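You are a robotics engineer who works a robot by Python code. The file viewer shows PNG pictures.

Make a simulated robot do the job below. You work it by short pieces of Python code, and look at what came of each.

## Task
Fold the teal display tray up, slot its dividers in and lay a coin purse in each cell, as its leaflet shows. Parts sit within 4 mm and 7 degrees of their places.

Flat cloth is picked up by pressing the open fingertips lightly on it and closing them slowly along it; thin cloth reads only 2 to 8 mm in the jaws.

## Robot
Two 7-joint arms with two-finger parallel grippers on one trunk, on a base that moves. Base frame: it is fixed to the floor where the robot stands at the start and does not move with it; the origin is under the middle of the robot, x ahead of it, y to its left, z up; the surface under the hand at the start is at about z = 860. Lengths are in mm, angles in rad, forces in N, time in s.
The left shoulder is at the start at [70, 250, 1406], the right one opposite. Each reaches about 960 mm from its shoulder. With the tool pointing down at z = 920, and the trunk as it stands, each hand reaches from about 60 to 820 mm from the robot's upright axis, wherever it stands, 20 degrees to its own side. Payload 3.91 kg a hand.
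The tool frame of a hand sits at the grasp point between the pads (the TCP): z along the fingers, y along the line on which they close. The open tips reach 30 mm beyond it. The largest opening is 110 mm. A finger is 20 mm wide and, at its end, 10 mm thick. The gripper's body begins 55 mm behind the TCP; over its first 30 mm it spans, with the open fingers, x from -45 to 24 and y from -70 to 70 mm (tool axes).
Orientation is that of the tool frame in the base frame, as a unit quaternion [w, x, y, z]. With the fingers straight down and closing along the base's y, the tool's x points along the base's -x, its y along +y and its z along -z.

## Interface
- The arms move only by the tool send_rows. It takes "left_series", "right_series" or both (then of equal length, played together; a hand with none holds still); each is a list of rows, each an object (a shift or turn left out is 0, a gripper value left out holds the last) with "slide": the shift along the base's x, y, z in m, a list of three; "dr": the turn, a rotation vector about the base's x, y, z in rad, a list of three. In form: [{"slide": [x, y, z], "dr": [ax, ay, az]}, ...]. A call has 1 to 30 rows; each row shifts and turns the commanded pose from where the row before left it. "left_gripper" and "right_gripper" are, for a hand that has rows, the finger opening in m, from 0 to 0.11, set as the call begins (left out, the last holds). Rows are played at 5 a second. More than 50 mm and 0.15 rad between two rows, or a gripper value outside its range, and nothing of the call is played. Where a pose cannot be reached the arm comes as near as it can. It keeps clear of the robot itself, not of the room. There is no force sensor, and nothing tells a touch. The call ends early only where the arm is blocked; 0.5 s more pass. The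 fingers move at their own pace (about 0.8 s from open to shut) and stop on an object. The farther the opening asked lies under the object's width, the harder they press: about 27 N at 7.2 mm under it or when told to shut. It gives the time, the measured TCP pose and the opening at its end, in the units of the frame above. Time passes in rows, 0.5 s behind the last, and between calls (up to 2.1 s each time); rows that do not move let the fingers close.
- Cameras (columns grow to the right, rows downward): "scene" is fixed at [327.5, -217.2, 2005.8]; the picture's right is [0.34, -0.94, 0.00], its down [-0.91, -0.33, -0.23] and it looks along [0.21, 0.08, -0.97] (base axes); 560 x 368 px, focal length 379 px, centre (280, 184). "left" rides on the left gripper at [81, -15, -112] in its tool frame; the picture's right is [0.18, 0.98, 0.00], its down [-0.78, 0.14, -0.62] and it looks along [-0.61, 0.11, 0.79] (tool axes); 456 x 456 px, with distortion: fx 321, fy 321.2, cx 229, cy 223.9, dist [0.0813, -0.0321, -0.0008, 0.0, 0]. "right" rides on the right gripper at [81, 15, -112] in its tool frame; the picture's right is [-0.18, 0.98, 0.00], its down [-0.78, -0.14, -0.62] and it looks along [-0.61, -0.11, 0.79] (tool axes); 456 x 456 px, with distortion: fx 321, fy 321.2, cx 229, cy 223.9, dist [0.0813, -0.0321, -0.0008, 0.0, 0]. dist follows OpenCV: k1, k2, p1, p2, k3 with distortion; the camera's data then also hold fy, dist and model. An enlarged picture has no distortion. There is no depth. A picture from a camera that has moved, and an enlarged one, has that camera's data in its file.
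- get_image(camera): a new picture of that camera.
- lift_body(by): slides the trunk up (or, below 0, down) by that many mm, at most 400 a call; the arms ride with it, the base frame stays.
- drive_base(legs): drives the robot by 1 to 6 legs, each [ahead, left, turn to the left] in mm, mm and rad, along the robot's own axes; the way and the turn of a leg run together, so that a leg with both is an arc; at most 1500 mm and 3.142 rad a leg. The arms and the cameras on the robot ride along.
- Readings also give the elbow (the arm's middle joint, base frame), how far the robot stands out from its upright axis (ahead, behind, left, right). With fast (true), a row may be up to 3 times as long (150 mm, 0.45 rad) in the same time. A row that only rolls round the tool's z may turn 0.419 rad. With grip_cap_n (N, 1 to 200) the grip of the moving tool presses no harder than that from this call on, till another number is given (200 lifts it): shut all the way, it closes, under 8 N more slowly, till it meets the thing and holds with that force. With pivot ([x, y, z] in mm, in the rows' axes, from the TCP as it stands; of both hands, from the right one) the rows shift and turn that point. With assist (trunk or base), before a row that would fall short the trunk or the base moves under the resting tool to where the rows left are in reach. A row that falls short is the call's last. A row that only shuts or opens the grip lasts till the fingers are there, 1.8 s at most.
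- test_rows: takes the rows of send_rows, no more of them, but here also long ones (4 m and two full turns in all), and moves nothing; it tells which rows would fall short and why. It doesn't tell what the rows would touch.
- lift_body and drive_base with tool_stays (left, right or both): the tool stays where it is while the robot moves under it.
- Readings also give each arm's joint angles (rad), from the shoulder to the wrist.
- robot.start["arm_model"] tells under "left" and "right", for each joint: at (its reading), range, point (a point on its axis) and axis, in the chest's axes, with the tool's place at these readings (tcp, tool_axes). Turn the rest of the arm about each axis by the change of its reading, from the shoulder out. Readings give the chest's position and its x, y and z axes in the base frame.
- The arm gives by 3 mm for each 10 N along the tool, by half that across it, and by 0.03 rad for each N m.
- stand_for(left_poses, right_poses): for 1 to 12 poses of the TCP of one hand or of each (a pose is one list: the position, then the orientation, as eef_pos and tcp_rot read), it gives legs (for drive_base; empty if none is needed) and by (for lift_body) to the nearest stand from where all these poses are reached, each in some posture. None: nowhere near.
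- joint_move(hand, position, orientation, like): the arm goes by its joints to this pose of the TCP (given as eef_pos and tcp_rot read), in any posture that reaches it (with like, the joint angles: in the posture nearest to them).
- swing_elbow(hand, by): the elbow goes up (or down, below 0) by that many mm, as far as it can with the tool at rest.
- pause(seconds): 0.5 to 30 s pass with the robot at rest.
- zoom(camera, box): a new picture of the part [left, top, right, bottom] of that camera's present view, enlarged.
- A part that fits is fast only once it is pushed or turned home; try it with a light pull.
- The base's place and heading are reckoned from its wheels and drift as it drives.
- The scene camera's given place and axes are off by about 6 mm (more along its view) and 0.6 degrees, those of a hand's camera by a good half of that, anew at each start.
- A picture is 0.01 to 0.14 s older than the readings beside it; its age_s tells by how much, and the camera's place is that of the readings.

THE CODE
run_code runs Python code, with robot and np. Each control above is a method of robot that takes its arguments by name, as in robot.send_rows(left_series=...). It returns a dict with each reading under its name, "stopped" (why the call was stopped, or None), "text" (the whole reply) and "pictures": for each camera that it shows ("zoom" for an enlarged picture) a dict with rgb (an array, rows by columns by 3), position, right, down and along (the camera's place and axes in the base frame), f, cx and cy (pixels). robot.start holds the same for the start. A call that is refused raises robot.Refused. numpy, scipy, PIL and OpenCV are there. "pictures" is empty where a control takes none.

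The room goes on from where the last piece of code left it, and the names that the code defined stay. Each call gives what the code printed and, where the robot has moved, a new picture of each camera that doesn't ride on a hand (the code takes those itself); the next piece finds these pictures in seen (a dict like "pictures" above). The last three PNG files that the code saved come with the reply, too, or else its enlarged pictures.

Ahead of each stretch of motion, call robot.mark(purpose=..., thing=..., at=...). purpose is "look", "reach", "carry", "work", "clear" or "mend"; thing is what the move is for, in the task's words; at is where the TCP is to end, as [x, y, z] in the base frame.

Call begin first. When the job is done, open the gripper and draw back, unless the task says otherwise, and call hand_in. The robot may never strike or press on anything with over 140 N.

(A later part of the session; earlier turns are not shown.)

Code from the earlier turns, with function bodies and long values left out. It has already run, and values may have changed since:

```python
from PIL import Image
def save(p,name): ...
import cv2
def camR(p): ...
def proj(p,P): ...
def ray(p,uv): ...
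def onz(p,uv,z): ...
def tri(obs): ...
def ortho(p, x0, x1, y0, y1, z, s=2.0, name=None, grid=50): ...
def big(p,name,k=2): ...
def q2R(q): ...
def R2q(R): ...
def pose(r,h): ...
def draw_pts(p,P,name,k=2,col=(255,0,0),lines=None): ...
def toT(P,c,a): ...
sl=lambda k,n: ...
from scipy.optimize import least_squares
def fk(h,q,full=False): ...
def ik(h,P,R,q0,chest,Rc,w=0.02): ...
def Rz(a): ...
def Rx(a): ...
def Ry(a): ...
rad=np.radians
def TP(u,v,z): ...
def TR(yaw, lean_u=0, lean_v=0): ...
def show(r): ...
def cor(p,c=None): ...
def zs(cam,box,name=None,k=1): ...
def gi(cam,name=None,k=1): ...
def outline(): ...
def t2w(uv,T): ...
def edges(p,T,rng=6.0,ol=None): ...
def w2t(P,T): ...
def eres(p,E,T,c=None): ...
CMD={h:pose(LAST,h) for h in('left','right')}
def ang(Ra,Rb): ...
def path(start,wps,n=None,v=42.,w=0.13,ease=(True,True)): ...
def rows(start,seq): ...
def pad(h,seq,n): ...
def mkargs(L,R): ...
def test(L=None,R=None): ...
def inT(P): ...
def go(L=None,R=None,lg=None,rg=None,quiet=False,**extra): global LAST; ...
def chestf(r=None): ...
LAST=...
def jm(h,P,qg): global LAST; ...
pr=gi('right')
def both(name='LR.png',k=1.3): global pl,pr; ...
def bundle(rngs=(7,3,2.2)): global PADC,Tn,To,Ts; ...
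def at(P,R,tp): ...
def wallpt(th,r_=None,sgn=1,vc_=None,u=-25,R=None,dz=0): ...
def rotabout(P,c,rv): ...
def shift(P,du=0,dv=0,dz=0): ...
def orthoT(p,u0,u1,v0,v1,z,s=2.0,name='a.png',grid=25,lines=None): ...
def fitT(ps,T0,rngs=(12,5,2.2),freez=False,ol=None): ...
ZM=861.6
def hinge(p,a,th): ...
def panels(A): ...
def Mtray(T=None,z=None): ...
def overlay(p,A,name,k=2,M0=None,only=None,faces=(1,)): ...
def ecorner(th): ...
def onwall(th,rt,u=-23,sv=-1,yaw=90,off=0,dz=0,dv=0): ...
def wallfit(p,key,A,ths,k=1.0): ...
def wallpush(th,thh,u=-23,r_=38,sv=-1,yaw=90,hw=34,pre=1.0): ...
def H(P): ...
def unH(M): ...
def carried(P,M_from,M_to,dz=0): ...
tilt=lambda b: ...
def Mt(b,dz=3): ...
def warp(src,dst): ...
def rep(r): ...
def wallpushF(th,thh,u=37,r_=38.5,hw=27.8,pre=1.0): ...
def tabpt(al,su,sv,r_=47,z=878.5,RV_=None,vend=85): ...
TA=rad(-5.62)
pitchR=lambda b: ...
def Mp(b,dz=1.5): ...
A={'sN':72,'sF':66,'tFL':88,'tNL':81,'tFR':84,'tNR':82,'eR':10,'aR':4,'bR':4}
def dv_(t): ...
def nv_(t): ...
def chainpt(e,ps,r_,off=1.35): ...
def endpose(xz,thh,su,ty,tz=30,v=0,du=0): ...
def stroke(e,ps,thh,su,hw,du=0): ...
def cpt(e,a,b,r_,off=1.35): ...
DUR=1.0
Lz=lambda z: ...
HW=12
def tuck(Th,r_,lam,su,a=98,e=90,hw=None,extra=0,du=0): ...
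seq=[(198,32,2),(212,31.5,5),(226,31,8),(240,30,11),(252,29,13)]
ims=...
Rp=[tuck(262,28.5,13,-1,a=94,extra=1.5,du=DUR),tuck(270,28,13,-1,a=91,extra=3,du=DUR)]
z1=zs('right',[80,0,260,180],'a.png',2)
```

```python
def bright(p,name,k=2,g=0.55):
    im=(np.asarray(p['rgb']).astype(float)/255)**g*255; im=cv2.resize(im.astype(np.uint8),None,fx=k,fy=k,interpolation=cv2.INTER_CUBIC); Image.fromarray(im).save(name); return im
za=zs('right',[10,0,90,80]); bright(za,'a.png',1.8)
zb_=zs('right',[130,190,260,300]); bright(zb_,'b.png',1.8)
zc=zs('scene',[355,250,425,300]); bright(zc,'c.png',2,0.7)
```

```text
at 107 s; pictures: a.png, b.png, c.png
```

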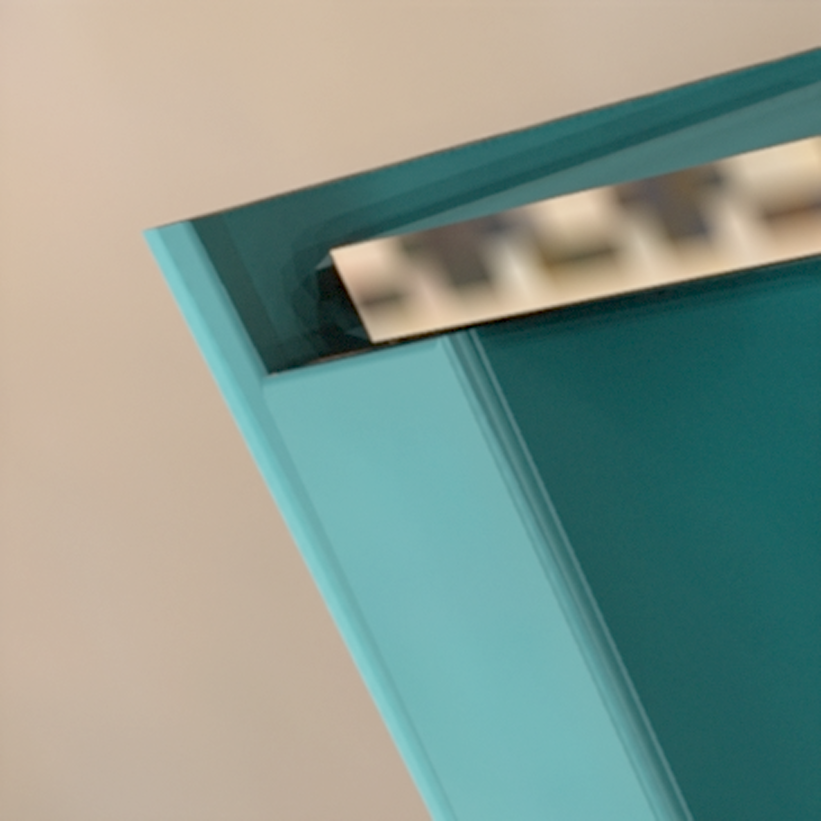

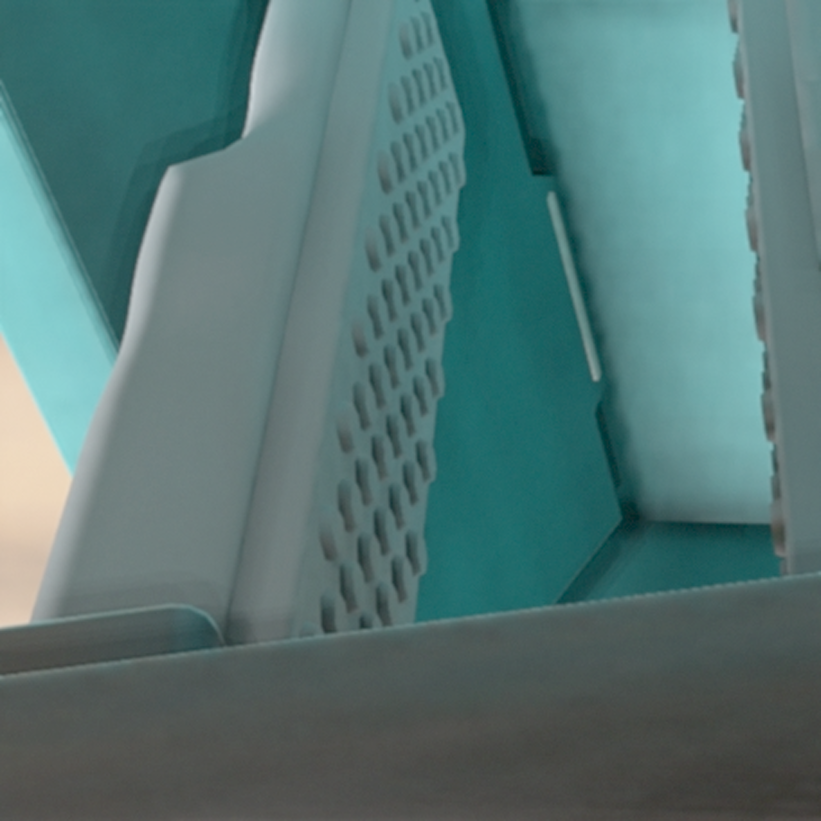

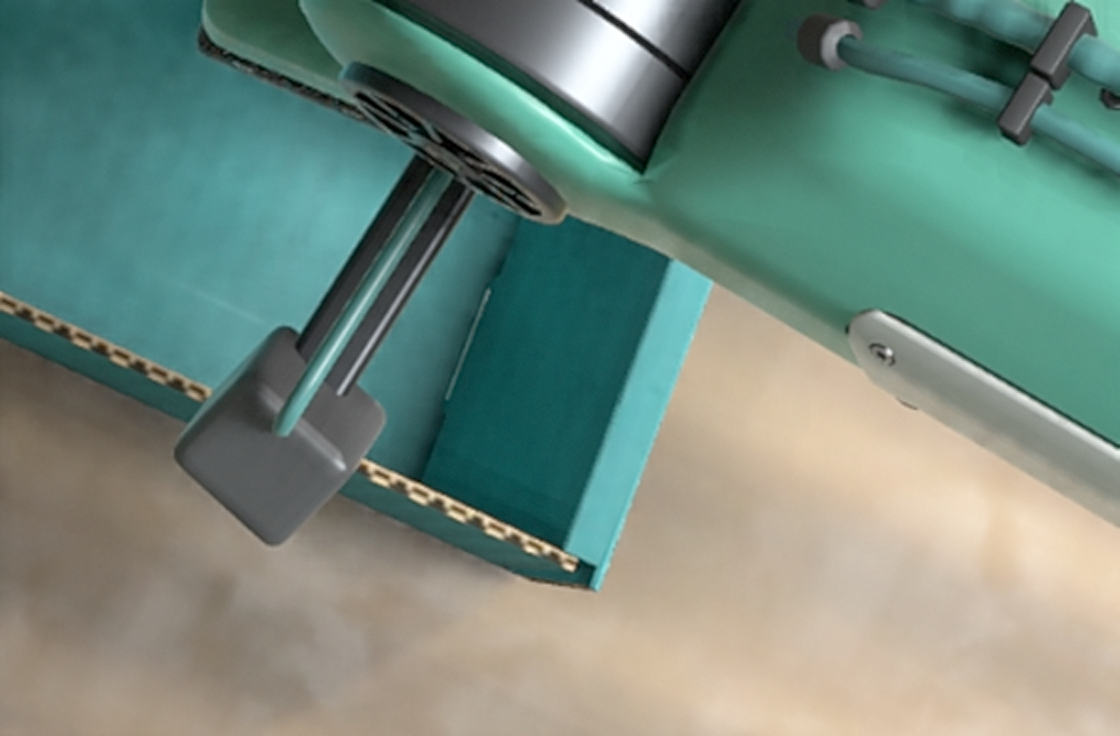

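```python
def P3(panel,A,uvw,M0):
    M=M0@panels(A)[panel][0]; return M[:3,:3]@np.array([uvw[1],uvw[0],uvw[2]])+M[:3,3]
o=-1.35
pts=[(za,1.8,'eR',(-177.3,-77.9,o),(145,231)),(za,1.8,'aR',(-177.3,-74.2,o),(268,377)),(za,1.8,'aR',(-184.5,-73.9,o),(445,338)),
(za,1.8,'sN',(-125.6,-124.3,o),(330,250)),(za,1.8,'sN',(-125.6,-124.3,-o),(371,342)),
(zb_,1.8,'bR',(-229.3,25,o),(532,172)),(zb_,1.8,'bR',(-232,27.4,o),(552,178)),(zb_,1.8,'bR',(-232,53.6,o),(602,392)),(zb_,1.8,'bR',(-229.3,56,o),(597,415)),(zb_,1.8,'bR',(-229.3,70.7,o),(621,519)),
(z1,2,'bR',(-229.3,-56,o),(480,277)),(z1,2,'bR',(-232,-53.6,o),(500,292)),(z1,2,'bR',(-232,-27.4,o),(578,592)),(z1,2,'bR',(-229.3,-25,o),(570,615)),
(zc,2,'eR',(-177.3,-77.9,o),(600,591)),(zc,2,'bR',(-229.3,-25,o),(499,275)),(zc,2,'bR',(-229.3,-56,o),(446,402)),(zc,2,'sN',(-125.6,-124.3,o),(576,573)),(zc,2,'aR',(-184.5,-20,o),(672,261))]
def fitres(x,det=False):
    A_=dict(A,eR=x[0],aR=x[1],bR=x[2],sN=x[3],sF=92); out=[]
    for p,k,pn,uvw,uv in pts:
        d=x[4:7] if p['cam']=='right' else np.r_[x[7:9],0]
        M0=Mtray(); M0[:3,3]+=Rz(TA)@np.array([d[1],d[0],d[2]]); M0[:3,:3]=M0[:3,:3]@Rz(rad(x[9]))
        q=cor(p); P=P3(pn,A_,uvw,M0); e_=(proj(q,P)-np.array(uv)/k)/q['f']*np.linalg.norm(P-q['position'])
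        if pn=='aR' and p['cam']=='scene': e_=np.array([e_@np.array([.92,.39]),0])
        out.append(e_/0.4)
        if det: print(pn,uvw,e_)
    out.append([x[6]/1.2,(x[4]-x[7])/2,(x[5]-x[8])/2])
    return np.concatenate(out)
s=least_squares(fitres,[88,100,55,92,-9,0,0,-9,0,0]); fitres(s.x,True); print(s.x,np.sqrt(np.diag(np.linalg.inv(s.jac.T@s.jac))))
A_=dict(A,eR=s.x[0],aR=s.x[1],bR=s.x[2]); print('tongue tip',[P3('bR',A_,(-232,40,w),np.eye(4)) for w in(o,-o)])
```

```text
eR (-177.3, -77.9, -1.35) [0.57 0.21]
aR (-177.3, -74.2, -1.35) [-1.13 -0.23]
aR (-184.5, -73.9, -1.35) [ 0.67 -0.23]
sN (-125.6, -124.3, -1.35) [-0.1  -0.25]
sN (-125.6, -124.3, 1.35) [ 0.11 -0.01]
bR (-229.3, 25, -1.35) [-0.2  0.2]
bR (-232, 27.4, -1.35) [0.09 0.09]
bR (-232, 53.6, -1.35) [ 0.37 -0.69]
bR (-229.3, 56, -1.35) [-0.28  0.39]
bR (-229.3, 70.7, -1.35) [-0.    0.12]
bR (-229.3, -56, -1.35) [-0.44 -0.18]
bR (-232, -53.6, -1.35) [0.46 0.4 ]
bR (-232, -27.4, -1.35) [ 0.12 -0.4 ]
bR (-229.3, -25, -1.35) [-0.29  0.84]
eR (-177.3, -77.9, -1.35) [-0.05 -0.6 ]
bR (-229.3, -25, -1.35) [ 0.11 -1.58]
bR (-229.3, -56, -1.35) [-0.57  2.42]
sN (-125.6, -124.3, -1.35) [ 0.21 -0.28]
aR (-184.5, -20, -1.35) [0.28 0.  ]
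[ 89.02 104.43  51.8   91.18  -8.62  -0.34  -1.35  -8.96   1.73   0.5 ] [0.36 4.15 4.08 0.24 0.44 0.3  0.51 0.32 0.34 0.14]
tongue tip [array([  40.  , -100.72,    5.05]), array([  40.  , -103.18,    3.92])]
at 107 s; pictures: none, as the robot has not moved
```

```python
TC=TP(-8.8,0.8,0)
WL,SL=49.0,6.2
def cpt(e,a,b,r_,off=1.35): return WL*dv_(e)+SL*dv_(e+a)+r_*dv_(e+a+b)+off*nv_(e+a+b)
rel=[endpose(cpt(89,98,48,30.5,4.35),100,-1,HW+6.5,27,du=DUR),endpose(cpt(89,88,42,31.5,4.35),93,-1,HW+6.5,27,du=DUR),
     endpose(cpt(87,78,37,32,4.35),85,-1,HW+6.5,27,du=DUR),endpose(cpt(83,69,33,32,4.35),77,-1,HW+6.5,27,du=DUR),
     endpose(cpt(72,62,29,32,4.35),69,-1,HW+6.5,27,du=DUR),endpose(cpt(58,55,26,39,2),61,-1,HW,30,du=DUR),endpose(cpt(44,46,22,39,3),53,-1,HW,30,du=DUR)]
W2=48
def inner(e,a,b,lam,su,r_=36,off=1.35,w=None,du=0):
    w=W2 if w is None else w
    return endpose(cpt(e,a,b,r_,off),90-lam,su,-w/2,30,du=du)
ov=[endpose(np.array([-6,92.]),45,-1,-W2/2,30,du=DUR),inner(46,52,25,52,-1,off=13,r_=38,du=DUR)]
s2=[inner(e,a_,b_,l_,-1,off=o_,du=DUR) for e,a_,b_,l_,o_ in((47,52,25,52,2.5),(58,55,26,50,1.35),(70,58,27,43,1.35),(80,62,29,35,1.35),(87,66,31,27.5,1.35),(89,73,35,19.5,1.35),(89,79,38,11.5,1.35))]
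def xz(P,ty,su=-1): q=inT(P[0]+P[1]@np.array([0,su*ty,30])); return np.array([128-su*q[0],q[2]-ZM])
print(xz(CMD['right'],12))
for P in rel: print('rel outer',xz(P,12),'inner',xz(P,-12))
for P in ov+s2: print('s2 outer',xz(P,24),'inner',xz(P,-24),'back',xz(P,-34))
a_=[CMD['right']]+rel+ov+s2; print([round(ang(a_[i][1],a_[i+1][1]),3) for i in range(len(a_)-1)],[round(np.linalg.norm(a_[i][0]-a_[i+1][0])) for i in range(len(a_)-1)])
r=test(None,rel+ov+s2)
```

```text
[24.01 16.79]
rel outer [33.24 21.66] inner [56.87 17.5 ]
rel outer [39.89 29.54] inner [63.86 28.28]
rel outer [42.46 40.16] inner [66.37 42.25]
rel outer [39.77 51.63] inner [63.15 57.03]
rel outer [26.64 64.11] inner [49.04 72.71]
rel outer [ 5.58 74.36] inner [26.57 85.99]
rel outer [-22.42  77.52] inner [-3.25 91.97]
s2 outer [-38.94  58.06] inner [-5. 92.] back [ 2.07 99.07]
s2 outer [-51.93  42.51] inner [-22.38  80.34] back [-16.23  88.22]
s2 outer [-42.94  35.38] inner [-13.39  73.2 ] back [-7.23 81.08]
s2 outer [-27.11  35.13] inner [ 3.74 71.9 ] back [10.17 79.56]
s2 outer [-14.99  34.63] inner [20.11 67.37] back [27.43 74.19]
s2 outer [-6.6  31.51] inner [32.72 59.04] back [40.91 64.77]
s2 outer [-2.61 28.42] inner [39.97 50.58] back [48.84 55.2 ]
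s2 outer [-4.38 25.65] inner [40.86 41.67] back [50.29 45.01]
s2 outer [-7.88 26.14] inner [39.16 35.71] back [48.96 37.71]
[np.float64(0.052), np.float64(0.122), np.float64(0.14), np.float64(0.14), np.float64(0.14), np.float64(0.14), np.float64(0.14), np.float64(0.14), np.float64(0.122), np.float64(0.0), np.float64(0.035), np.float64(0.122), np.float64(0.14), np.float64(0.131), np.float64(0.14), np.float64(0.14)] [10, 10, 12, 14, 22, 27, 33, 18, 24, 11, 17, 17, 14, 10, 5, 2]
16 rows: every row is in reach
at 107 s; pictures: scene
```

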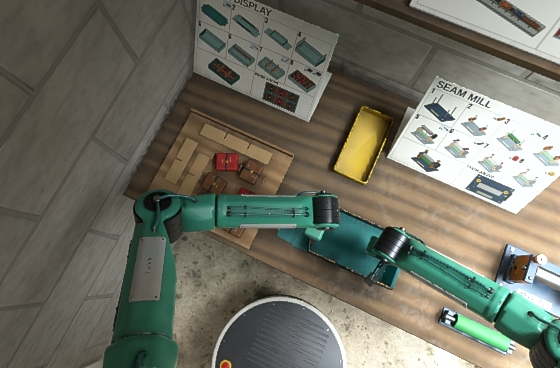

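```python
robot.mark(purpose='mend',thing='right end wall and flap of the teal display tray, to take them between the jaws',at=[float(x) for x in s2[-1][0]])
r=go(None,rel); both()
def panels(A):
    out={}; I=np.eye(4)
    def put(n,M,poly): out[n]=(M,np.array([[v,u,0] for u,v in poly],float))
    put('base',I,[(-128,-76.4),(128,-76.4),(128,76.4),(-128,76.4)])
    for sn,sv in(('N',-1),('F',1)):
        M=hinge([sv*76.4,0,0],[0,-sv,0],A.get('s'+sn,0)); put('s'+sn,M,[(-125.6,sv*76.4),(125.6,sv*76.4),(125.6,sv*124.3),(-125.6,sv*124.3)])
        for en,su in(('L',1),('R',-1)):
            M2=M@hinge([0,su*125.2,0],[su,0,0],A.get('t'+sn+en,0))
            put('t'+sn+en,M2,[(su*u,sv*v) for u,v in((125.7,79.6),(193.7,79.7),(197.5,83.8),(197.5,106.4),(173,119.2),(125.7,122.8))])
    ua,ub=128+WL,128+WL+SL
    for en,su in(('L',1),('R',-1)):
        M=hinge([0,su*128,0],[su,0,0],A.get('e'+en,0)); put('e'+en,M,[(su*128,-77.8),(su*ua,-77.9),(su*ua,77.9),(su*128,77.8)])
        M=M@hinge([0,su*ua,0],[su,0,0],A.get('a'+en,0)); put('a'+en,M,[(su*ua,-74.2),(su*ub,-73.9),(su*ub,73.9),(su*ua,74.2)])
        M=M@hinge([0,su*ub,0],[su,0,0],A.get('b'+en,0)); put('b'+en,M,[(su*u,v) for u,v in((ub,-73.9),(229.3,-70.7),(229.3,-56),(232,-53.6),(232,-27.4),(229.3,-25),(229.3,25),(232,27.4),(232,53.6),(229.3,56),(229.3,70.7),(ub,73.9))])
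    return out
z1=zs('right',[100,0,390,290])
ims=[overlay(z1,{**A,'eR':e,'aR':a_,'bR':b_},None,k=1.2,only=['eR','aR','bR','base','tNR','tFR'],faces=(-1,)) for e,a_,b_ in((42,52,25),(46,52,25),(50,48,20))]
Image.fromarray(np.hstack(ims)).save('a.png')
```

```text
left uvz [140.53   0.3  933.7 ] err uvz [1.23 1.6  5.7 ] rot err deg(u,v,z) [-0.49 -0.14  0.03] open 53.5 q [ 0.89  0.56 -1.41  1.68  0.97 -1.42 -0.46]
right uvz [-158.17    0.65  969.6 ] err uvz [ 0.72  0.65 -0.7 ] rot err deg(u,v,z) [-0.06  0.13  0.04] open 24.2 q [ 1.08  0.9  -1.67  1.74  1.74 -0.69  0.58]
t 108.5 stopped None chest [-22.0, -342.5, 1405.5] [-26.5, -343.4, -0.084]
cam-tcp diff (base) [ 0.47 -1.44 -1.27] [-1.57 -0.11 -0.47]
at 109 s; pictures: scene, LR.png, a.png
```

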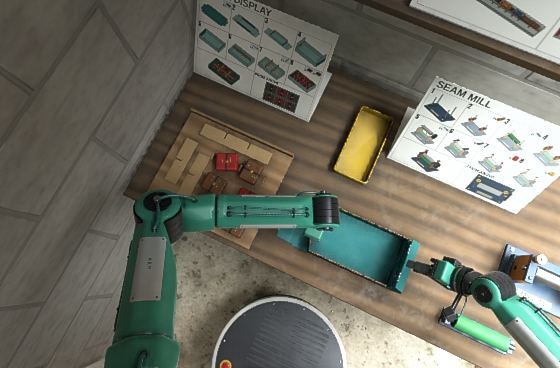

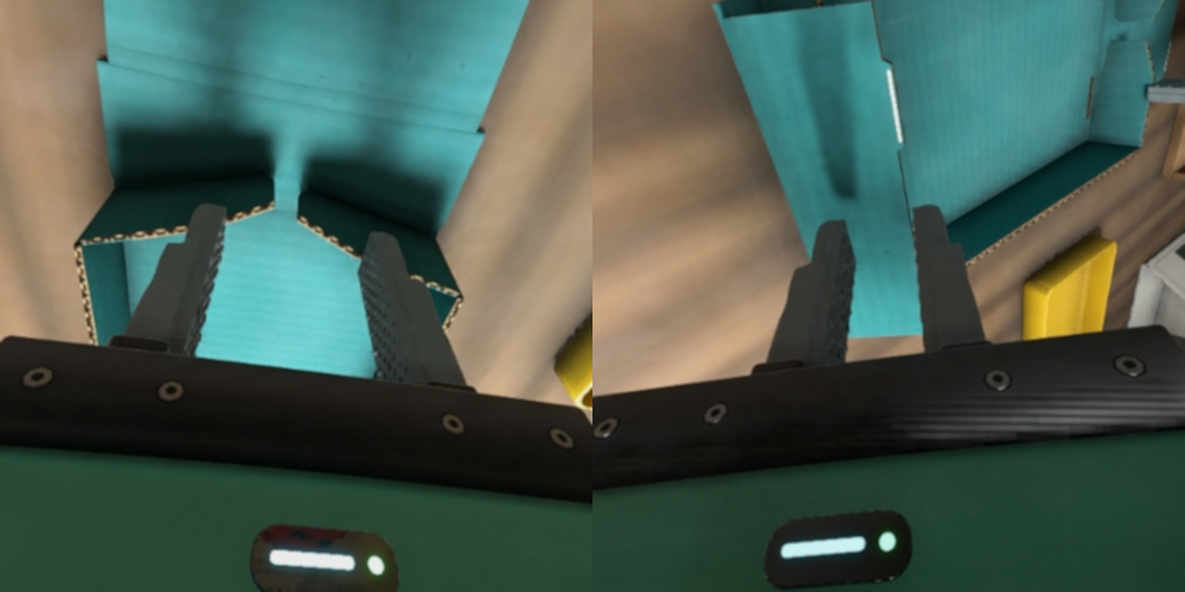

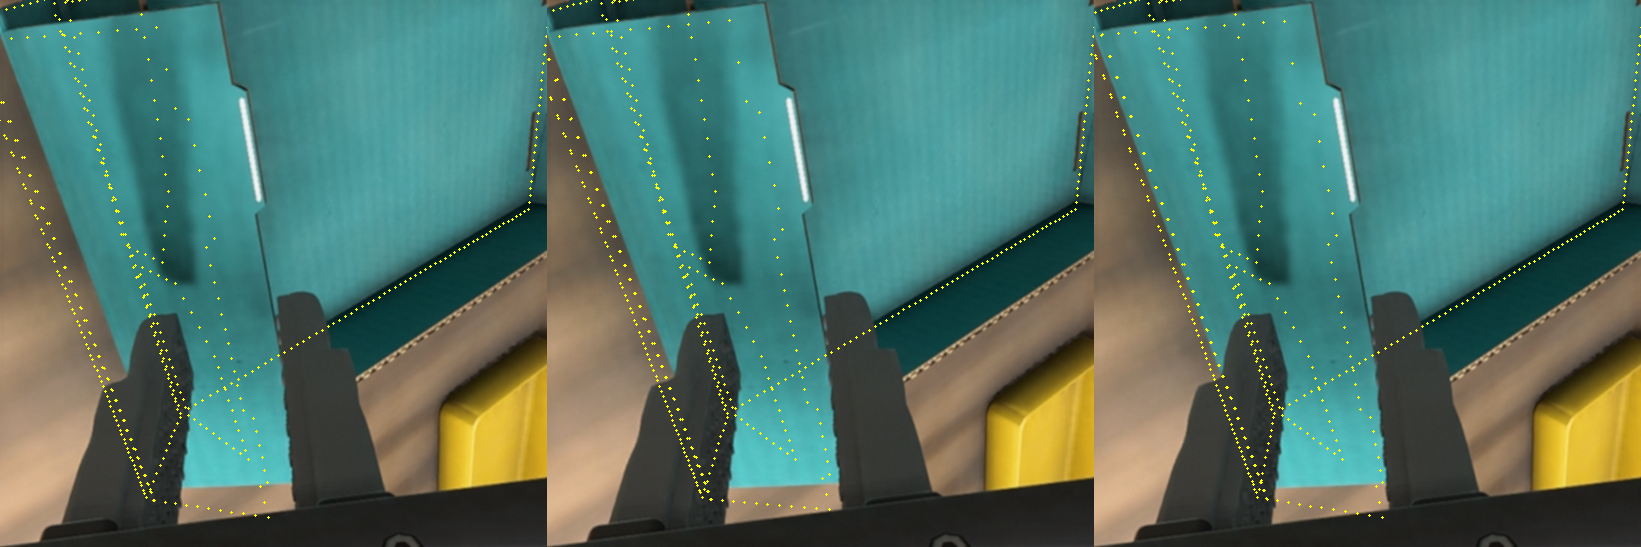

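```python
def fitend(pts,x0,side,base=None):
    def f(x):
        A_=dict(A); A_['e'+side]=x[0]; A_['a'+side]=x[1]*0.67; A_['b'+side]=x[1]*0.33; out=[]
        for p,k,pn,uvw,uv in pts:
            q=cor(p); P=P3(pn,A_,uvw,Mtray()); out.append((proj(q,P)-np.array(uv)/k)/q['f']*np.linalg.norm(P-q['position']))
        return np.concatenate(out)
    s=least_squares(f,x0); print(s.x,np.abs(s.fun).mean()); return s.x
pts=[(z1,1.2,'bR',(-229.3,-70.7,o),(217,3)),(z1,1.2,'bR',(-229.3,-56,o),(232,83)),(z1,1.2,'bR',(-229.3,-25,o),(256,214)),(z1,1.2,'bR',(-229.3,70.7,o),(290,484)),(z1,1.2,'aR',(-177,-74.2,o),(8,36))]
x=fitend(pts,[52,85],'R')
e0,ps0=x; a0,b0=ps0*.67,ps0*.33
ov=[inner(e0,a0,b0,45,-1,off=16,r_=36,du=DUR)]
s2=[inner(e,a_,b_,l_,-1,off=o_,du=DUR) for e,a_,b_,l_,o_ in((e0,a0,b0,48,4),(62,a0+1,b0,46,1.35),(71,a0+2,b0+1,41,1.35),(80,64,31,34,1.35),(87,67,32,27,1.35),(89,73,35,19.5,1.35),(89,79,38,11.5,1.35))]
print('ridge',WL*dv_(e0),'now',xz(CMD['right'],24),xz(CMD['right'],-24))
for P in ov+s2: print('s2 outer',xz(P,24),'inner',xz(P,-24),'back',xz(P,-34))
a_=[CMD['right']]+ov+s2; print([round(ang(a_[i][1],a_[i+1][1]),3) for i in range(len(a_)-1)])
```

```text
[50.22 86.86] 1.1449680874236092
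ridge [-31.36  37.65] now [-32.   70.3] [ 6.33 99.19]
s2 outer [-46.88  45.83] inner [-12.94  79.77] back [-5.86 86.84]
s2 outer [-36.88  35.31] inner [-4.76 70.98] back [ 1.93 78.42]
s2 outer [-21.68  33.29] inner [11.66 67.81] back [18.61 75.01]
s2 outer [-13.53  32.59] inner [22.7  64.08] back [30.24 70.64]
s2 outer [-6.54 29.54] inner [33.25 56.38] back [41.54 61.97]
s2 outer [-2.82 27.44] inner [39.95 49.23] back [48.86 53.77]
s2 outer [-4.38 25.65] inner [40.86 41.67] back [50.29 45.01]
s2 outer [-7.88 26.14] inner [39.16 35.71] back [48.96 37.71]
[np.float64(0.14), np.float64(0.052), np.float64(0.035), np.float64(0.087), np.float64(0.122), np.float64(0.122), np.float64(0.131), np.float64(0.14)]
at 109 s; pictures: none, as the robot has not moved
```

```python
robot.mark(purpose='work',thing='tuck the right end flap of the teal display tray in',at=[float(x) for x in s2[-1][0]])
r=go(None,ov+s2,rg=W2); both()
z1=zs('right',[60,0,350,290])
ims=[overlay(z1,{**A,'eR':e,'aR':a_,'bR':b_},None,k=1.2,only=['eR','aR','bR','base'],faces=(-1,)) for e,a_,b_ in((85,80,38),(89,79,38))]
Image.fromarray(np.hstack(ims)).save('a.png')
```

```text
left uvz [138.61   0.19 932.1 ] err uvz [-0.69  1.49  4.1 ] rot err deg(u,v,z) [-0.42 -0.22 -0.06] open 53.4 q [ 0.89  0.55 -1.41  1.68  0.97 -1.42 -0.46]
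right uvz [-117.74   -1.01  922.4 ] err uvz [ 0.6  -1.01  0.47] rot err deg(u,v,z) [-0.13 -0.    0.08] open 48.4 q [ 1.25  0.62 -1.95  1.7   1.28 -0.88  1.19]
t 110.5 stopped None chest [-23.4, -342.2, 1406.4] [-26.5, -343.4, -0.086]
cam-tcp diff (base) [0.58 0.4  0.03] [ 0.42  1.14 -0.15]
at 111 s; pictures: scene, LR.png, a.png
```

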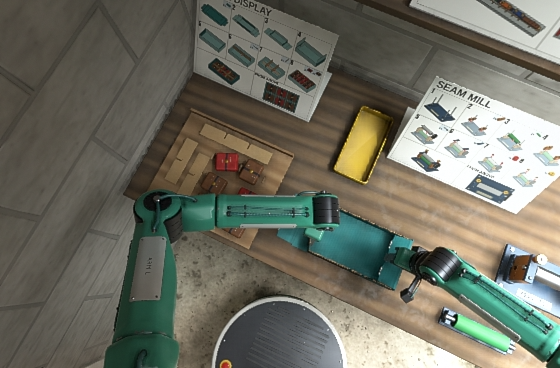

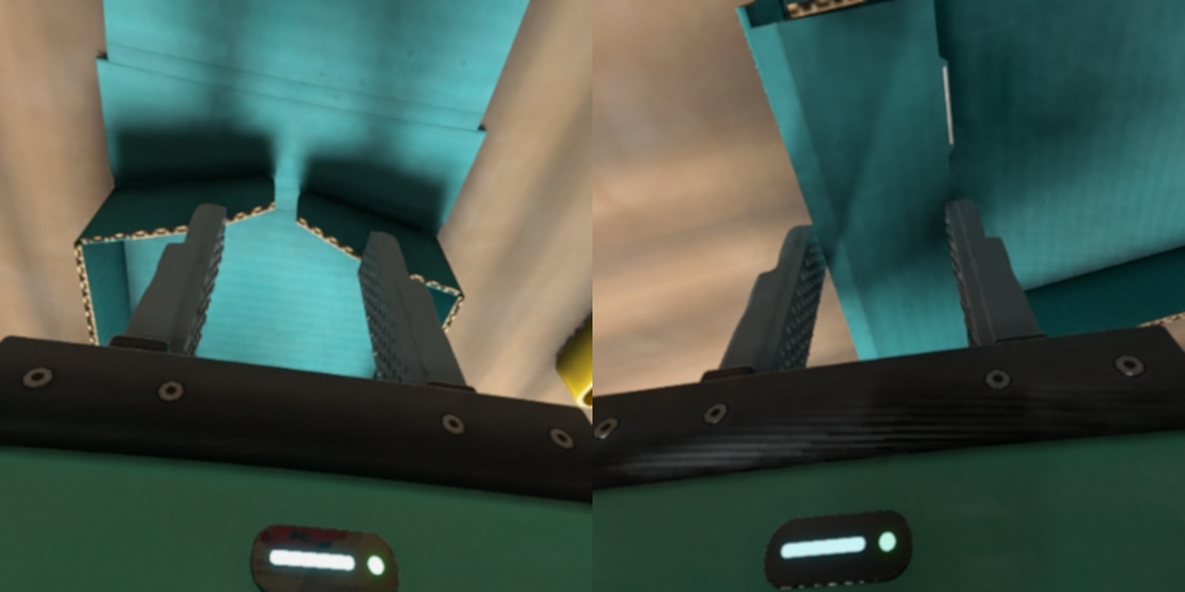

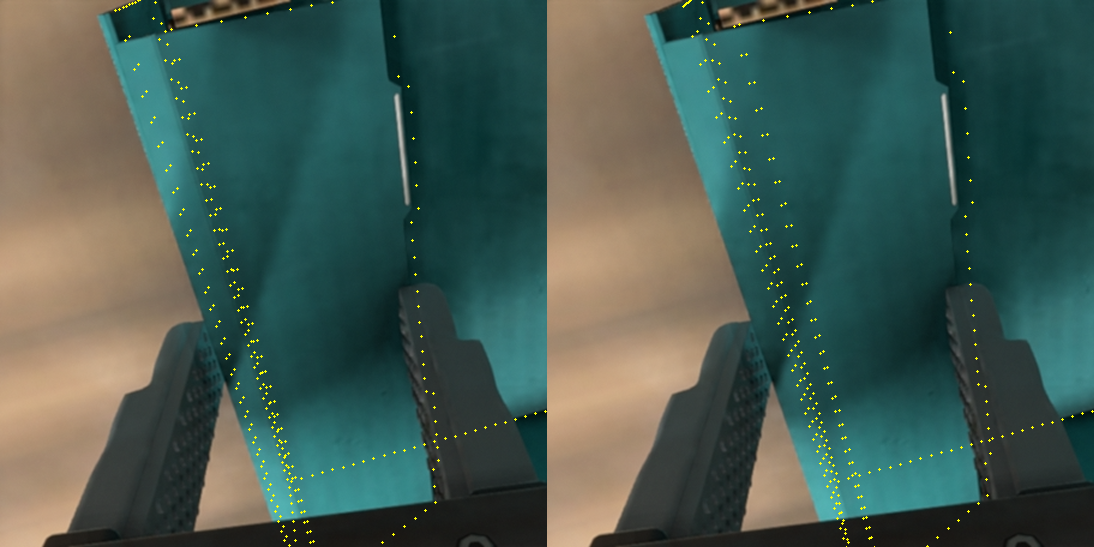

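```python
import inspect
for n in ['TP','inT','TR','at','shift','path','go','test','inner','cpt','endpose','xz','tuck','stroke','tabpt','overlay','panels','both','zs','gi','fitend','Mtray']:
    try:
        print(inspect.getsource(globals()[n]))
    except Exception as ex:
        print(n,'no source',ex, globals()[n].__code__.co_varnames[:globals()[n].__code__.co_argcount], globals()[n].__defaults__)
print(TC,TA,A)
print(CMD)
both('s0')
```

```text
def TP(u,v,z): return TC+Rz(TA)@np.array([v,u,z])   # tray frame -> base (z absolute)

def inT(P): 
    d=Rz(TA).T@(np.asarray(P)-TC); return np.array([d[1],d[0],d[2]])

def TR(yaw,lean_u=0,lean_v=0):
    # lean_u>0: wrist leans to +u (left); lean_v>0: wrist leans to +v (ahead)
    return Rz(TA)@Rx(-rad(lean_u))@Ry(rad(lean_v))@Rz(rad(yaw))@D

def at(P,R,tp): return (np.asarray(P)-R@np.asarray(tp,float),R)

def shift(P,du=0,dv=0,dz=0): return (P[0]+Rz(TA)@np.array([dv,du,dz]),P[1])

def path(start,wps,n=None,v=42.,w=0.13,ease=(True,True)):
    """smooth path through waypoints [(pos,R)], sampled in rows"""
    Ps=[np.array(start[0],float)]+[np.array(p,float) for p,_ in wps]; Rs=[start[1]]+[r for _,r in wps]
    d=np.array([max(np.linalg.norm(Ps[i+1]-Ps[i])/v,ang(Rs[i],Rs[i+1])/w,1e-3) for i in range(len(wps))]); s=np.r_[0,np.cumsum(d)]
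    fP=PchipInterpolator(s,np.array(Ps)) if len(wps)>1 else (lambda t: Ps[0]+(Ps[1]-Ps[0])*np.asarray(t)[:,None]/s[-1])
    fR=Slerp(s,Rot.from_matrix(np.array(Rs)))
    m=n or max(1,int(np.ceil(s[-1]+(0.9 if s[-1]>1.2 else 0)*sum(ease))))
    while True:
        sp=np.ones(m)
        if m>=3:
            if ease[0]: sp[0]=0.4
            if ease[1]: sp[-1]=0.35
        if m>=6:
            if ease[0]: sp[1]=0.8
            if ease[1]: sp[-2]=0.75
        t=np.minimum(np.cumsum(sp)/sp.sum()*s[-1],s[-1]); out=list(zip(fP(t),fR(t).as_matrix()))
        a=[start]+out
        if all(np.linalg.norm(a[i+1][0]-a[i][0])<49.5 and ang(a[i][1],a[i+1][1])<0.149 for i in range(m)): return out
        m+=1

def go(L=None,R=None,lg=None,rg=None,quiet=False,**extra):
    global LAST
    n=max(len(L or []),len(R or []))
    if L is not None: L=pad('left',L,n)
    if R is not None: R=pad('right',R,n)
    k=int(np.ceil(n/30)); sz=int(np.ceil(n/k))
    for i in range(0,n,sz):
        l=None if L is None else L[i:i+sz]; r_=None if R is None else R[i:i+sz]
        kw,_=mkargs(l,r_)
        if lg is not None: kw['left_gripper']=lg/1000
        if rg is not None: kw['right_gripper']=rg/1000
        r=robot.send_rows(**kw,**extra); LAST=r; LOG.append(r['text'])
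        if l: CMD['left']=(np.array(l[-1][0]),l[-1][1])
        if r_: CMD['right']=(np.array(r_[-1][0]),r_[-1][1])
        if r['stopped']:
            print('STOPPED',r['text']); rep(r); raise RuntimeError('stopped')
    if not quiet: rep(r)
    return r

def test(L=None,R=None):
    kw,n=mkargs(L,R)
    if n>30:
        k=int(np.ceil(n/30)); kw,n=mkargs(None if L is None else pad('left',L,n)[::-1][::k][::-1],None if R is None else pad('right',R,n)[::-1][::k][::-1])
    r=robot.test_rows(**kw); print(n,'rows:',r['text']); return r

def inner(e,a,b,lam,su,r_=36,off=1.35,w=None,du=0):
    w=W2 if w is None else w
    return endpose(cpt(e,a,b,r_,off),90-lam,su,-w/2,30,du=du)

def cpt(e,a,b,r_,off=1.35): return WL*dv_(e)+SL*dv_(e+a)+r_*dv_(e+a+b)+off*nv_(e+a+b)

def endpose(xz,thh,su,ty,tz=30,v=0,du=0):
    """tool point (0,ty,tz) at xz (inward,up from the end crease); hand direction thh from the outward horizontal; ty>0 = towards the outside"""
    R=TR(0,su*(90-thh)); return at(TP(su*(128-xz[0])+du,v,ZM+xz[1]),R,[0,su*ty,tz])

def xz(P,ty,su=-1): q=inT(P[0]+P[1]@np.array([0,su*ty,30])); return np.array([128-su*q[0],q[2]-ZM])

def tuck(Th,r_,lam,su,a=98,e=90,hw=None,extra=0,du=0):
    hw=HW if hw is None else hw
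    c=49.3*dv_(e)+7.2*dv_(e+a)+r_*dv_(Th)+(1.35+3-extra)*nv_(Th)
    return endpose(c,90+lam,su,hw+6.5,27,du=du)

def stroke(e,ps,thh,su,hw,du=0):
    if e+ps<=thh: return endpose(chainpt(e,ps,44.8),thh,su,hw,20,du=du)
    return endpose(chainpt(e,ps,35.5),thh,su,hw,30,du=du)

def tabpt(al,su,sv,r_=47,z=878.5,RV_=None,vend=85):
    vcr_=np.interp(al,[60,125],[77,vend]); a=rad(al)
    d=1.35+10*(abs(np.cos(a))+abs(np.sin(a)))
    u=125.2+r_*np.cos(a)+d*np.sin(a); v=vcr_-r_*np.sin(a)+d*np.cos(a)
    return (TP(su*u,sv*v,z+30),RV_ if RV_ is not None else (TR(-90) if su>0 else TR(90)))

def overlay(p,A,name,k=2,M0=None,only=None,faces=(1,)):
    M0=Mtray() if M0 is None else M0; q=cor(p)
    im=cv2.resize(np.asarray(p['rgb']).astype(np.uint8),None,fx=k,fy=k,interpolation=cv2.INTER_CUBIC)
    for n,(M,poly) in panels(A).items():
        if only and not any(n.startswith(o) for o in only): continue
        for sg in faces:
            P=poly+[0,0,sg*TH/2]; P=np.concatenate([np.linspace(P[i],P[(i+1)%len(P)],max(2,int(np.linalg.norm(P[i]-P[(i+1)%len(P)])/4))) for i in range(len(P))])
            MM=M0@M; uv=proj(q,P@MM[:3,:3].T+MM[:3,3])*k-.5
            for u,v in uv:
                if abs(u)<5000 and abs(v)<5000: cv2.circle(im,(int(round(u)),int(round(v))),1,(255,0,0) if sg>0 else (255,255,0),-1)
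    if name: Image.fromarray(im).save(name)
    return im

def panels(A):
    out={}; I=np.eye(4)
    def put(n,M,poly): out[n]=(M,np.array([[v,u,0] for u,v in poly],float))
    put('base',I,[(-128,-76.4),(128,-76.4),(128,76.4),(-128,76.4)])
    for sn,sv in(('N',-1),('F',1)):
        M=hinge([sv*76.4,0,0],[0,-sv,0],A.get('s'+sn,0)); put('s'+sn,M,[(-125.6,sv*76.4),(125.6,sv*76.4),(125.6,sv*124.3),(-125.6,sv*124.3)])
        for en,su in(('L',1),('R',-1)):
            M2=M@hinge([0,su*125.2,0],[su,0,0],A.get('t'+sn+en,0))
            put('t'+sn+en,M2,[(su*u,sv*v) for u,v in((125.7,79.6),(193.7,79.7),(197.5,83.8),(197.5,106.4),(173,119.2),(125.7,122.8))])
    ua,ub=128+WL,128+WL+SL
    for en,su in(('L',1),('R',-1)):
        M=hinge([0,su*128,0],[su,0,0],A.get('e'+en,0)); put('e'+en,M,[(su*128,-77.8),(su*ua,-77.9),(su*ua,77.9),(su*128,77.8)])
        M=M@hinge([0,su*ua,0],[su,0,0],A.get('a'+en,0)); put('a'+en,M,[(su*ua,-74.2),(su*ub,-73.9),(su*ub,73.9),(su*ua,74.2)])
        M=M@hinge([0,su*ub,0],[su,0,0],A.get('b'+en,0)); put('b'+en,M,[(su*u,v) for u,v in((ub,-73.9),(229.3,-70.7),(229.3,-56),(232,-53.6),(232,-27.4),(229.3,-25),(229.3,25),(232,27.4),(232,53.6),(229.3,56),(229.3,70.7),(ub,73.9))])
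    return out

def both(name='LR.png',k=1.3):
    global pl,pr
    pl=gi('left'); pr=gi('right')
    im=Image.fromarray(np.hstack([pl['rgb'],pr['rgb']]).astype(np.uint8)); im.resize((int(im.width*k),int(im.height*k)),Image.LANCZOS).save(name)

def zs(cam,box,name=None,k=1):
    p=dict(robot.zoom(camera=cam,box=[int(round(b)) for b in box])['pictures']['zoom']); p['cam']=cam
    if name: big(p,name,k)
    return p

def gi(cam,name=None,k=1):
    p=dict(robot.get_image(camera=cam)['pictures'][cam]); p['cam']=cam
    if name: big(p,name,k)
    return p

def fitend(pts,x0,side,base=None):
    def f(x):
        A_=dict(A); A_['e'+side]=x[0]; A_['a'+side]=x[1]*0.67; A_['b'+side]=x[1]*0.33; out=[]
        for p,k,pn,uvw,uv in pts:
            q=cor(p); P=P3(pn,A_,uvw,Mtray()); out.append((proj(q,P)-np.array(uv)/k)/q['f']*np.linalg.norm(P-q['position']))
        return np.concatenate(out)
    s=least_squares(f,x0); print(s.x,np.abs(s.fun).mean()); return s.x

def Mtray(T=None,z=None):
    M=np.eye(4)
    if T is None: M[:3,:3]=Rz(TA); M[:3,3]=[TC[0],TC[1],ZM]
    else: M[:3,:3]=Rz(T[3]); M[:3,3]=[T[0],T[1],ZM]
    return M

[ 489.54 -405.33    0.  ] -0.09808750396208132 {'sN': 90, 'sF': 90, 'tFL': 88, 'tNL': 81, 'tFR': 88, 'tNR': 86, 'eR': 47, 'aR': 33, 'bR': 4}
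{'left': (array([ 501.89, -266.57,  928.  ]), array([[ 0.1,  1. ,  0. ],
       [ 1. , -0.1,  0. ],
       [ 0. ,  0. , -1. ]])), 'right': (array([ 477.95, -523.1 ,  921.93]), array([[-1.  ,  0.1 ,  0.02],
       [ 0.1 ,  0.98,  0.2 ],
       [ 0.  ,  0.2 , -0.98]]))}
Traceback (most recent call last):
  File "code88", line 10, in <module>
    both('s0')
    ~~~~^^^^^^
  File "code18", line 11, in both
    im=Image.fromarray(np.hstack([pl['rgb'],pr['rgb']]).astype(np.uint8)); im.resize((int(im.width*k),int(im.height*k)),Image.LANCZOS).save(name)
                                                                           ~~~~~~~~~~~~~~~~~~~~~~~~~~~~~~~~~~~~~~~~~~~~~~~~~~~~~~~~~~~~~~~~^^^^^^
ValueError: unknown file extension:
at 111 s; pictures: none, as the robot has not moved
```

```python
both('LR.png')
p=gi('scene'); 
uv=proj(cor(p),np.array([TP(0,0,863)]))[0]; print(uv)
zsn=zs('scene',[uv[0]-75,uv[1]-50,uv[0]+75,uv[1]+50],'sz.png',1)
zr=zs('right',[80,100,380,400],'zr.png',1)
print(LAST['text'])
```

```text
[356.22 246.06]
time_s: 110.5
left_eef_pos: [503.3, -267.4, 932.1]
left_tcp_rot: [0.004, 0.741, 0.671, 0.001]
left_opening: 53.4
left_joint angles: [0.892, 0.553, -1.412, 1.681, 0.97, -1.419, -0.459]
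left_elbow: [355.8, 65.8, 1188.9]
right_eef_pos: [477.0, -522.4, 922.4]
right_tcp_rot: [0.006, 0.048, 0.994, 0.1]
right_opening: 48.4
right_joint angles: [1.255, 0.623, -1.95, 1.696, 1.285, -0.878, 1.185]
right_elbow: [317.6, -840.9, 1295.4]
right joints allow a turn about the tool's z of: [1.92, -4.189]
trunk travel left (down, up): [-841.0, 99.0]
robot x, y, heading: [-26.5, -343.4, -0.086]
stands out: [578.0, 290.0, 519.0, 550.0]
chest position: [-23.4, -342.2, 1406.4]
chest axes: [[0.9963, -0.0863, -0.003], [0.0863, 0.9963, -0.0003], [0.003, 0.0001, 1.0]]
at 111 s; pictures: LR.png, sz.png, zr.png
```

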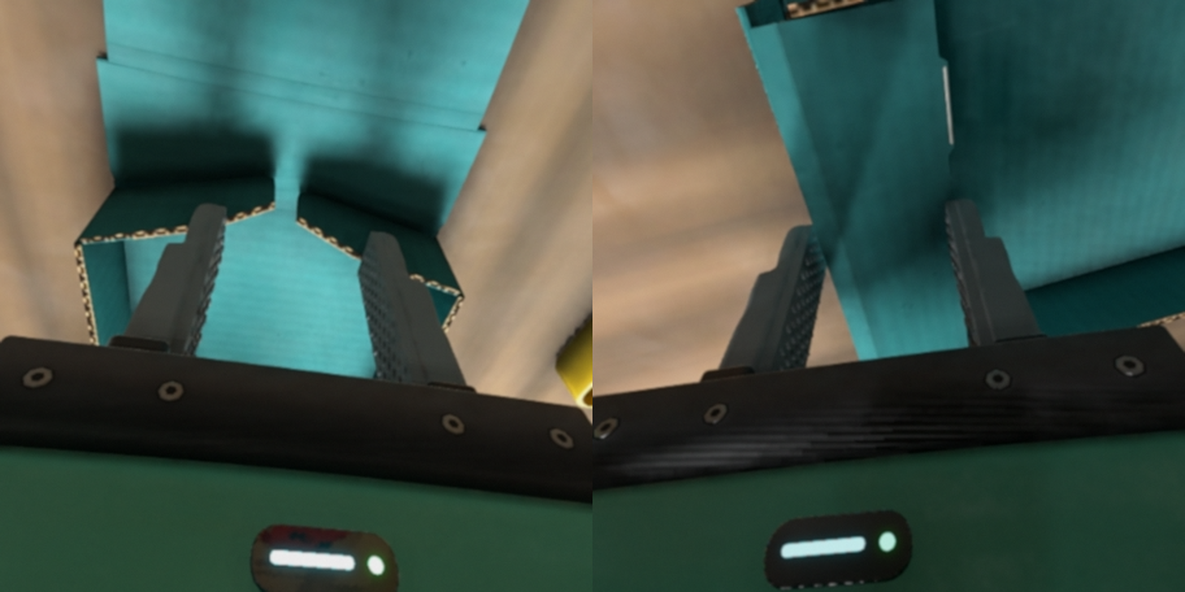

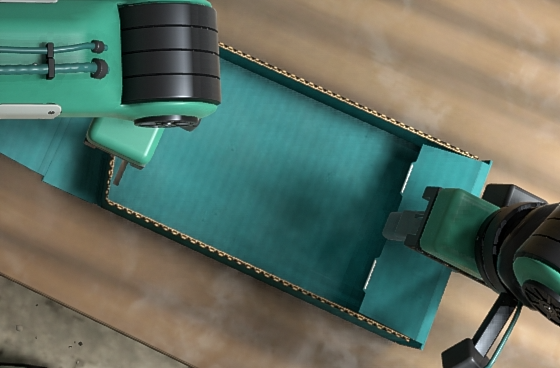

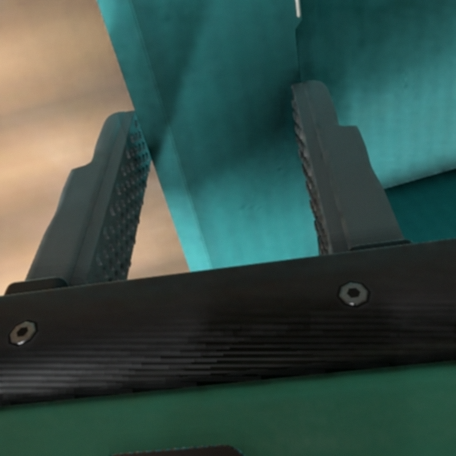

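```python
print(xz(CMD['right'],24),xz(CMD['right'],-24))
P1=endpose((36.0,30.5),90-1,-1,-39/2,30,du=DUR)
print(xz(P1,19.5),xz(P1,-19.5))
robot.mark(purpose='work',thing='right end flap of the display tray',at=[float(x) for x in P1[0]])
go(R=path(CMD['right'],[P1],n=4),rg=39)
both('LR.png')
zsn=zs('scene',[uv[0]-75,uv[1]-50,uv[0]+75,uv[1]+50],'sz.png',1.5)
```

```text
[-7.88 26.14] [39.16 35.71]
[-1.99 29.82] [37.  30.5]
left uvz [138.71   0.18 932.1 ] err uvz [-0.59  1.48  4.1 ] rot err deg(u,v,z) [-0.33 -0.15 -0.06] open 53.4 q [ 0.89  0.55 -1.41  1.68  0.97 -1.42 -0.46]
right uvz [-110.6    -0.01  921.6 ] err uvz [ 0.42 -0.01 -0.16] rot err deg(u,v,z) [0.18 0.25 0.01] open 39.8 q [ 1.29  0.53 -1.98  1.67  1.23 -1.04  1.3 ]
t 111.8 stopped None chest [-23.1, -344.0, 1405.9] [-26.6, -343.4, -0.084]
cam-tcp diff (base) [ 0.23  0.37 -0.  ] [ 0.14 -0.18 -1.15]
at 112 s; pictures: scene, LR.png, sz.png
```

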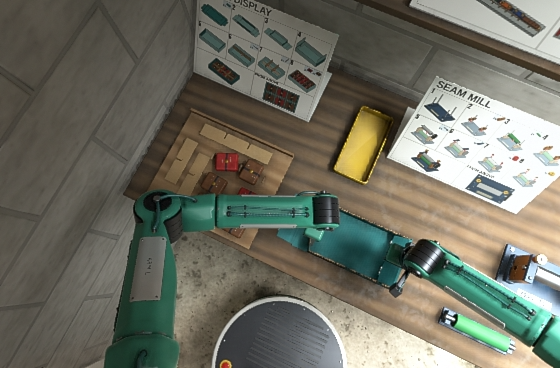

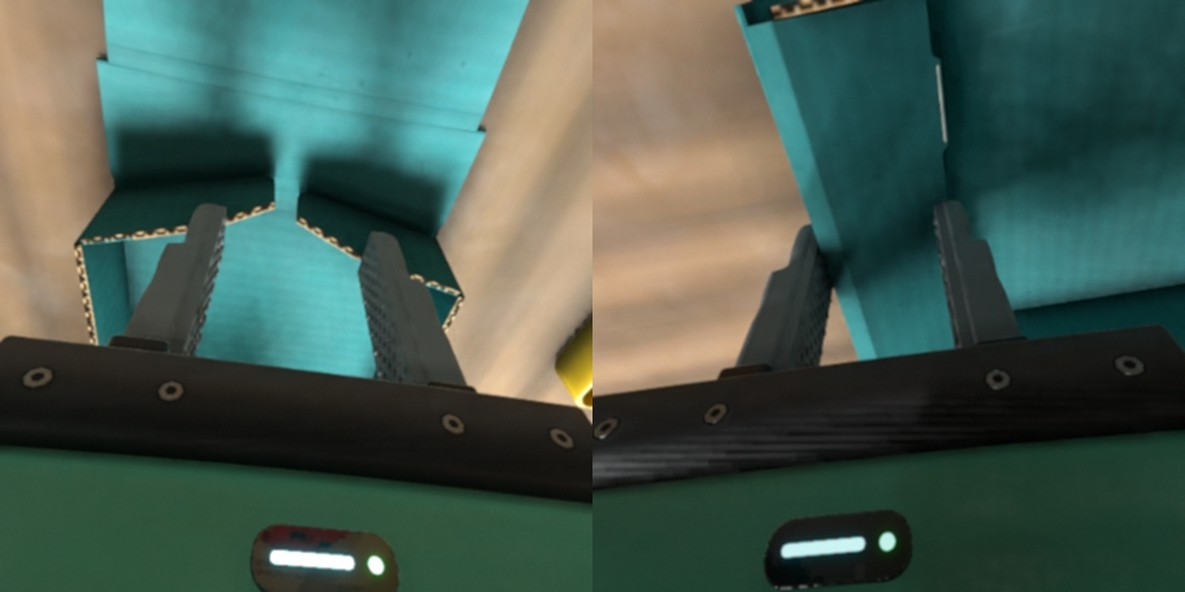

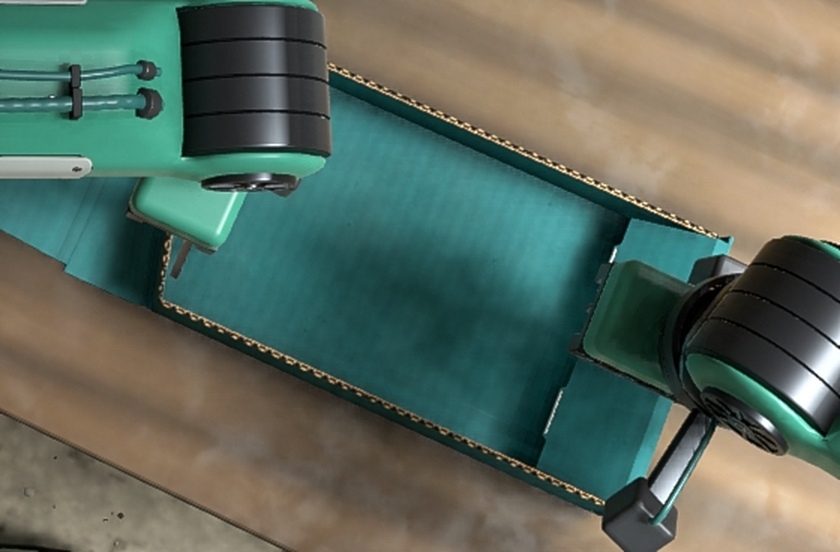

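```python
A.update(eR=84,aR=80,bR=48)
im=overlay(pr,A,'ov.png',2,only=['eR','aR','bR','sN','tNR'],faces=(-1,))
zr=zs('right',[90,0,330,240],'zr.png',2)
```

```text
at 112 s; pictures: ov.png, zr.png
```

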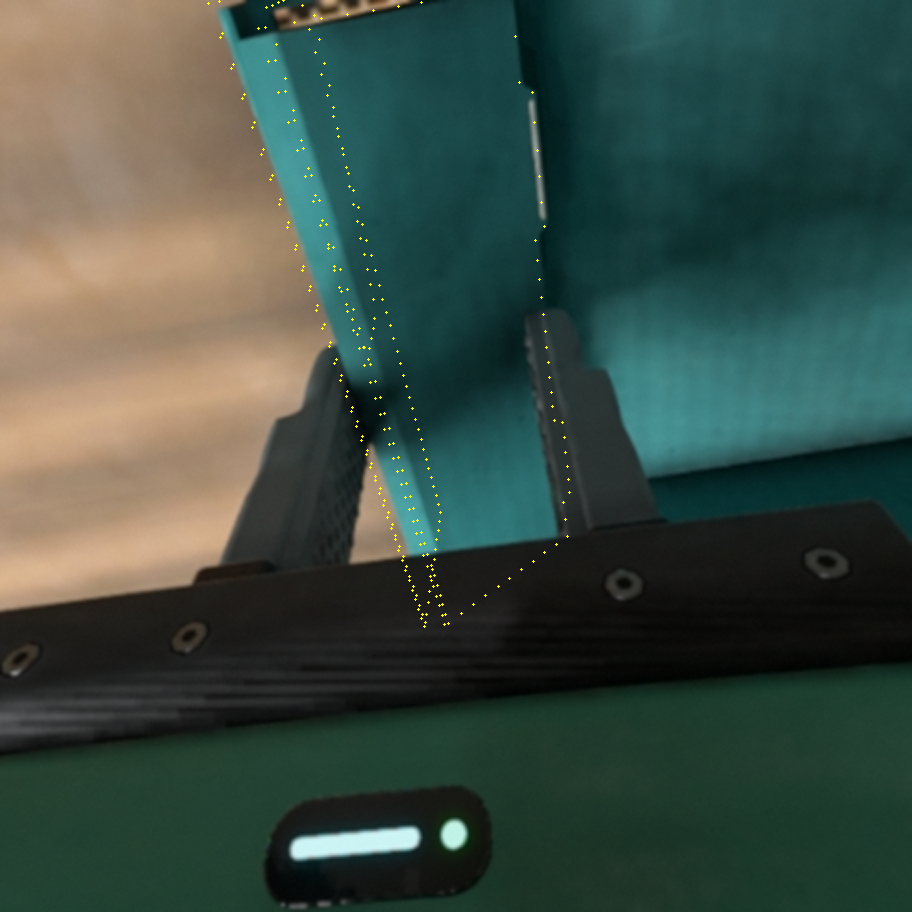

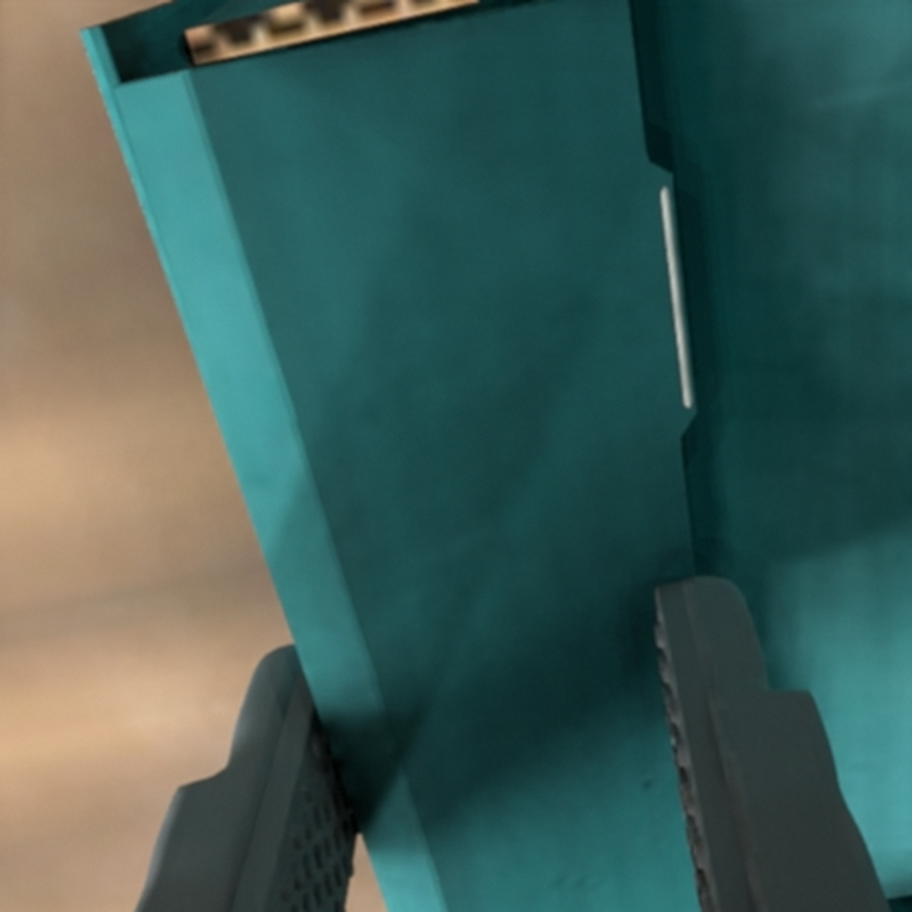

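```python
def cen(xc,z,lam=0,su=-1,du=None): return endpose((xc,z),90-lam,su,0,30,du=DUR if du is None else du)
wps=[cen(15.8,24.5,0.5),cen(13.3,19.5),cen(10.5,16.0)]
robot.mark(purpose='work',thing='right end flap of the display tray',at=[float(x) for x in wps[-1][0]])
go(R=path(CMD['right'],wps,n=6,ease=(False,True)),rg=18,grip_cap_n=20)
both('LR.png')
zr=zs('right',[110,0,350,240],'zr.png',2)
```

```text
left uvz [138.39   0.01 932.2 ] err uvz [-0.91  1.31  4.2 ] rot err deg(u,v,z) [-0.34 -0.31 -0.13] open 54.0 q [ 0.89  0.55 -1.41  1.68  0.97 -1.42 -0.46]
right uvz [-116.2     0.34  913.3 ] err uvz [0.3  0.34 5.7 ] rot err deg(u,v,z) [-0.22  0.24  0.46] open 20.4 q [ 1.28  0.52 -1.99  1.66  1.22 -1.04  1.29]
t 113.2 stopped None chest [-24.7, -342.7, 1406.1] [-26.5, -343.4, -0.084]
cam-tcp diff (base) [0.2  0.14 0.13] [-0.51  1.11 -0.95]
at 113 s; pictures: scene, LR.png, zr.png
```

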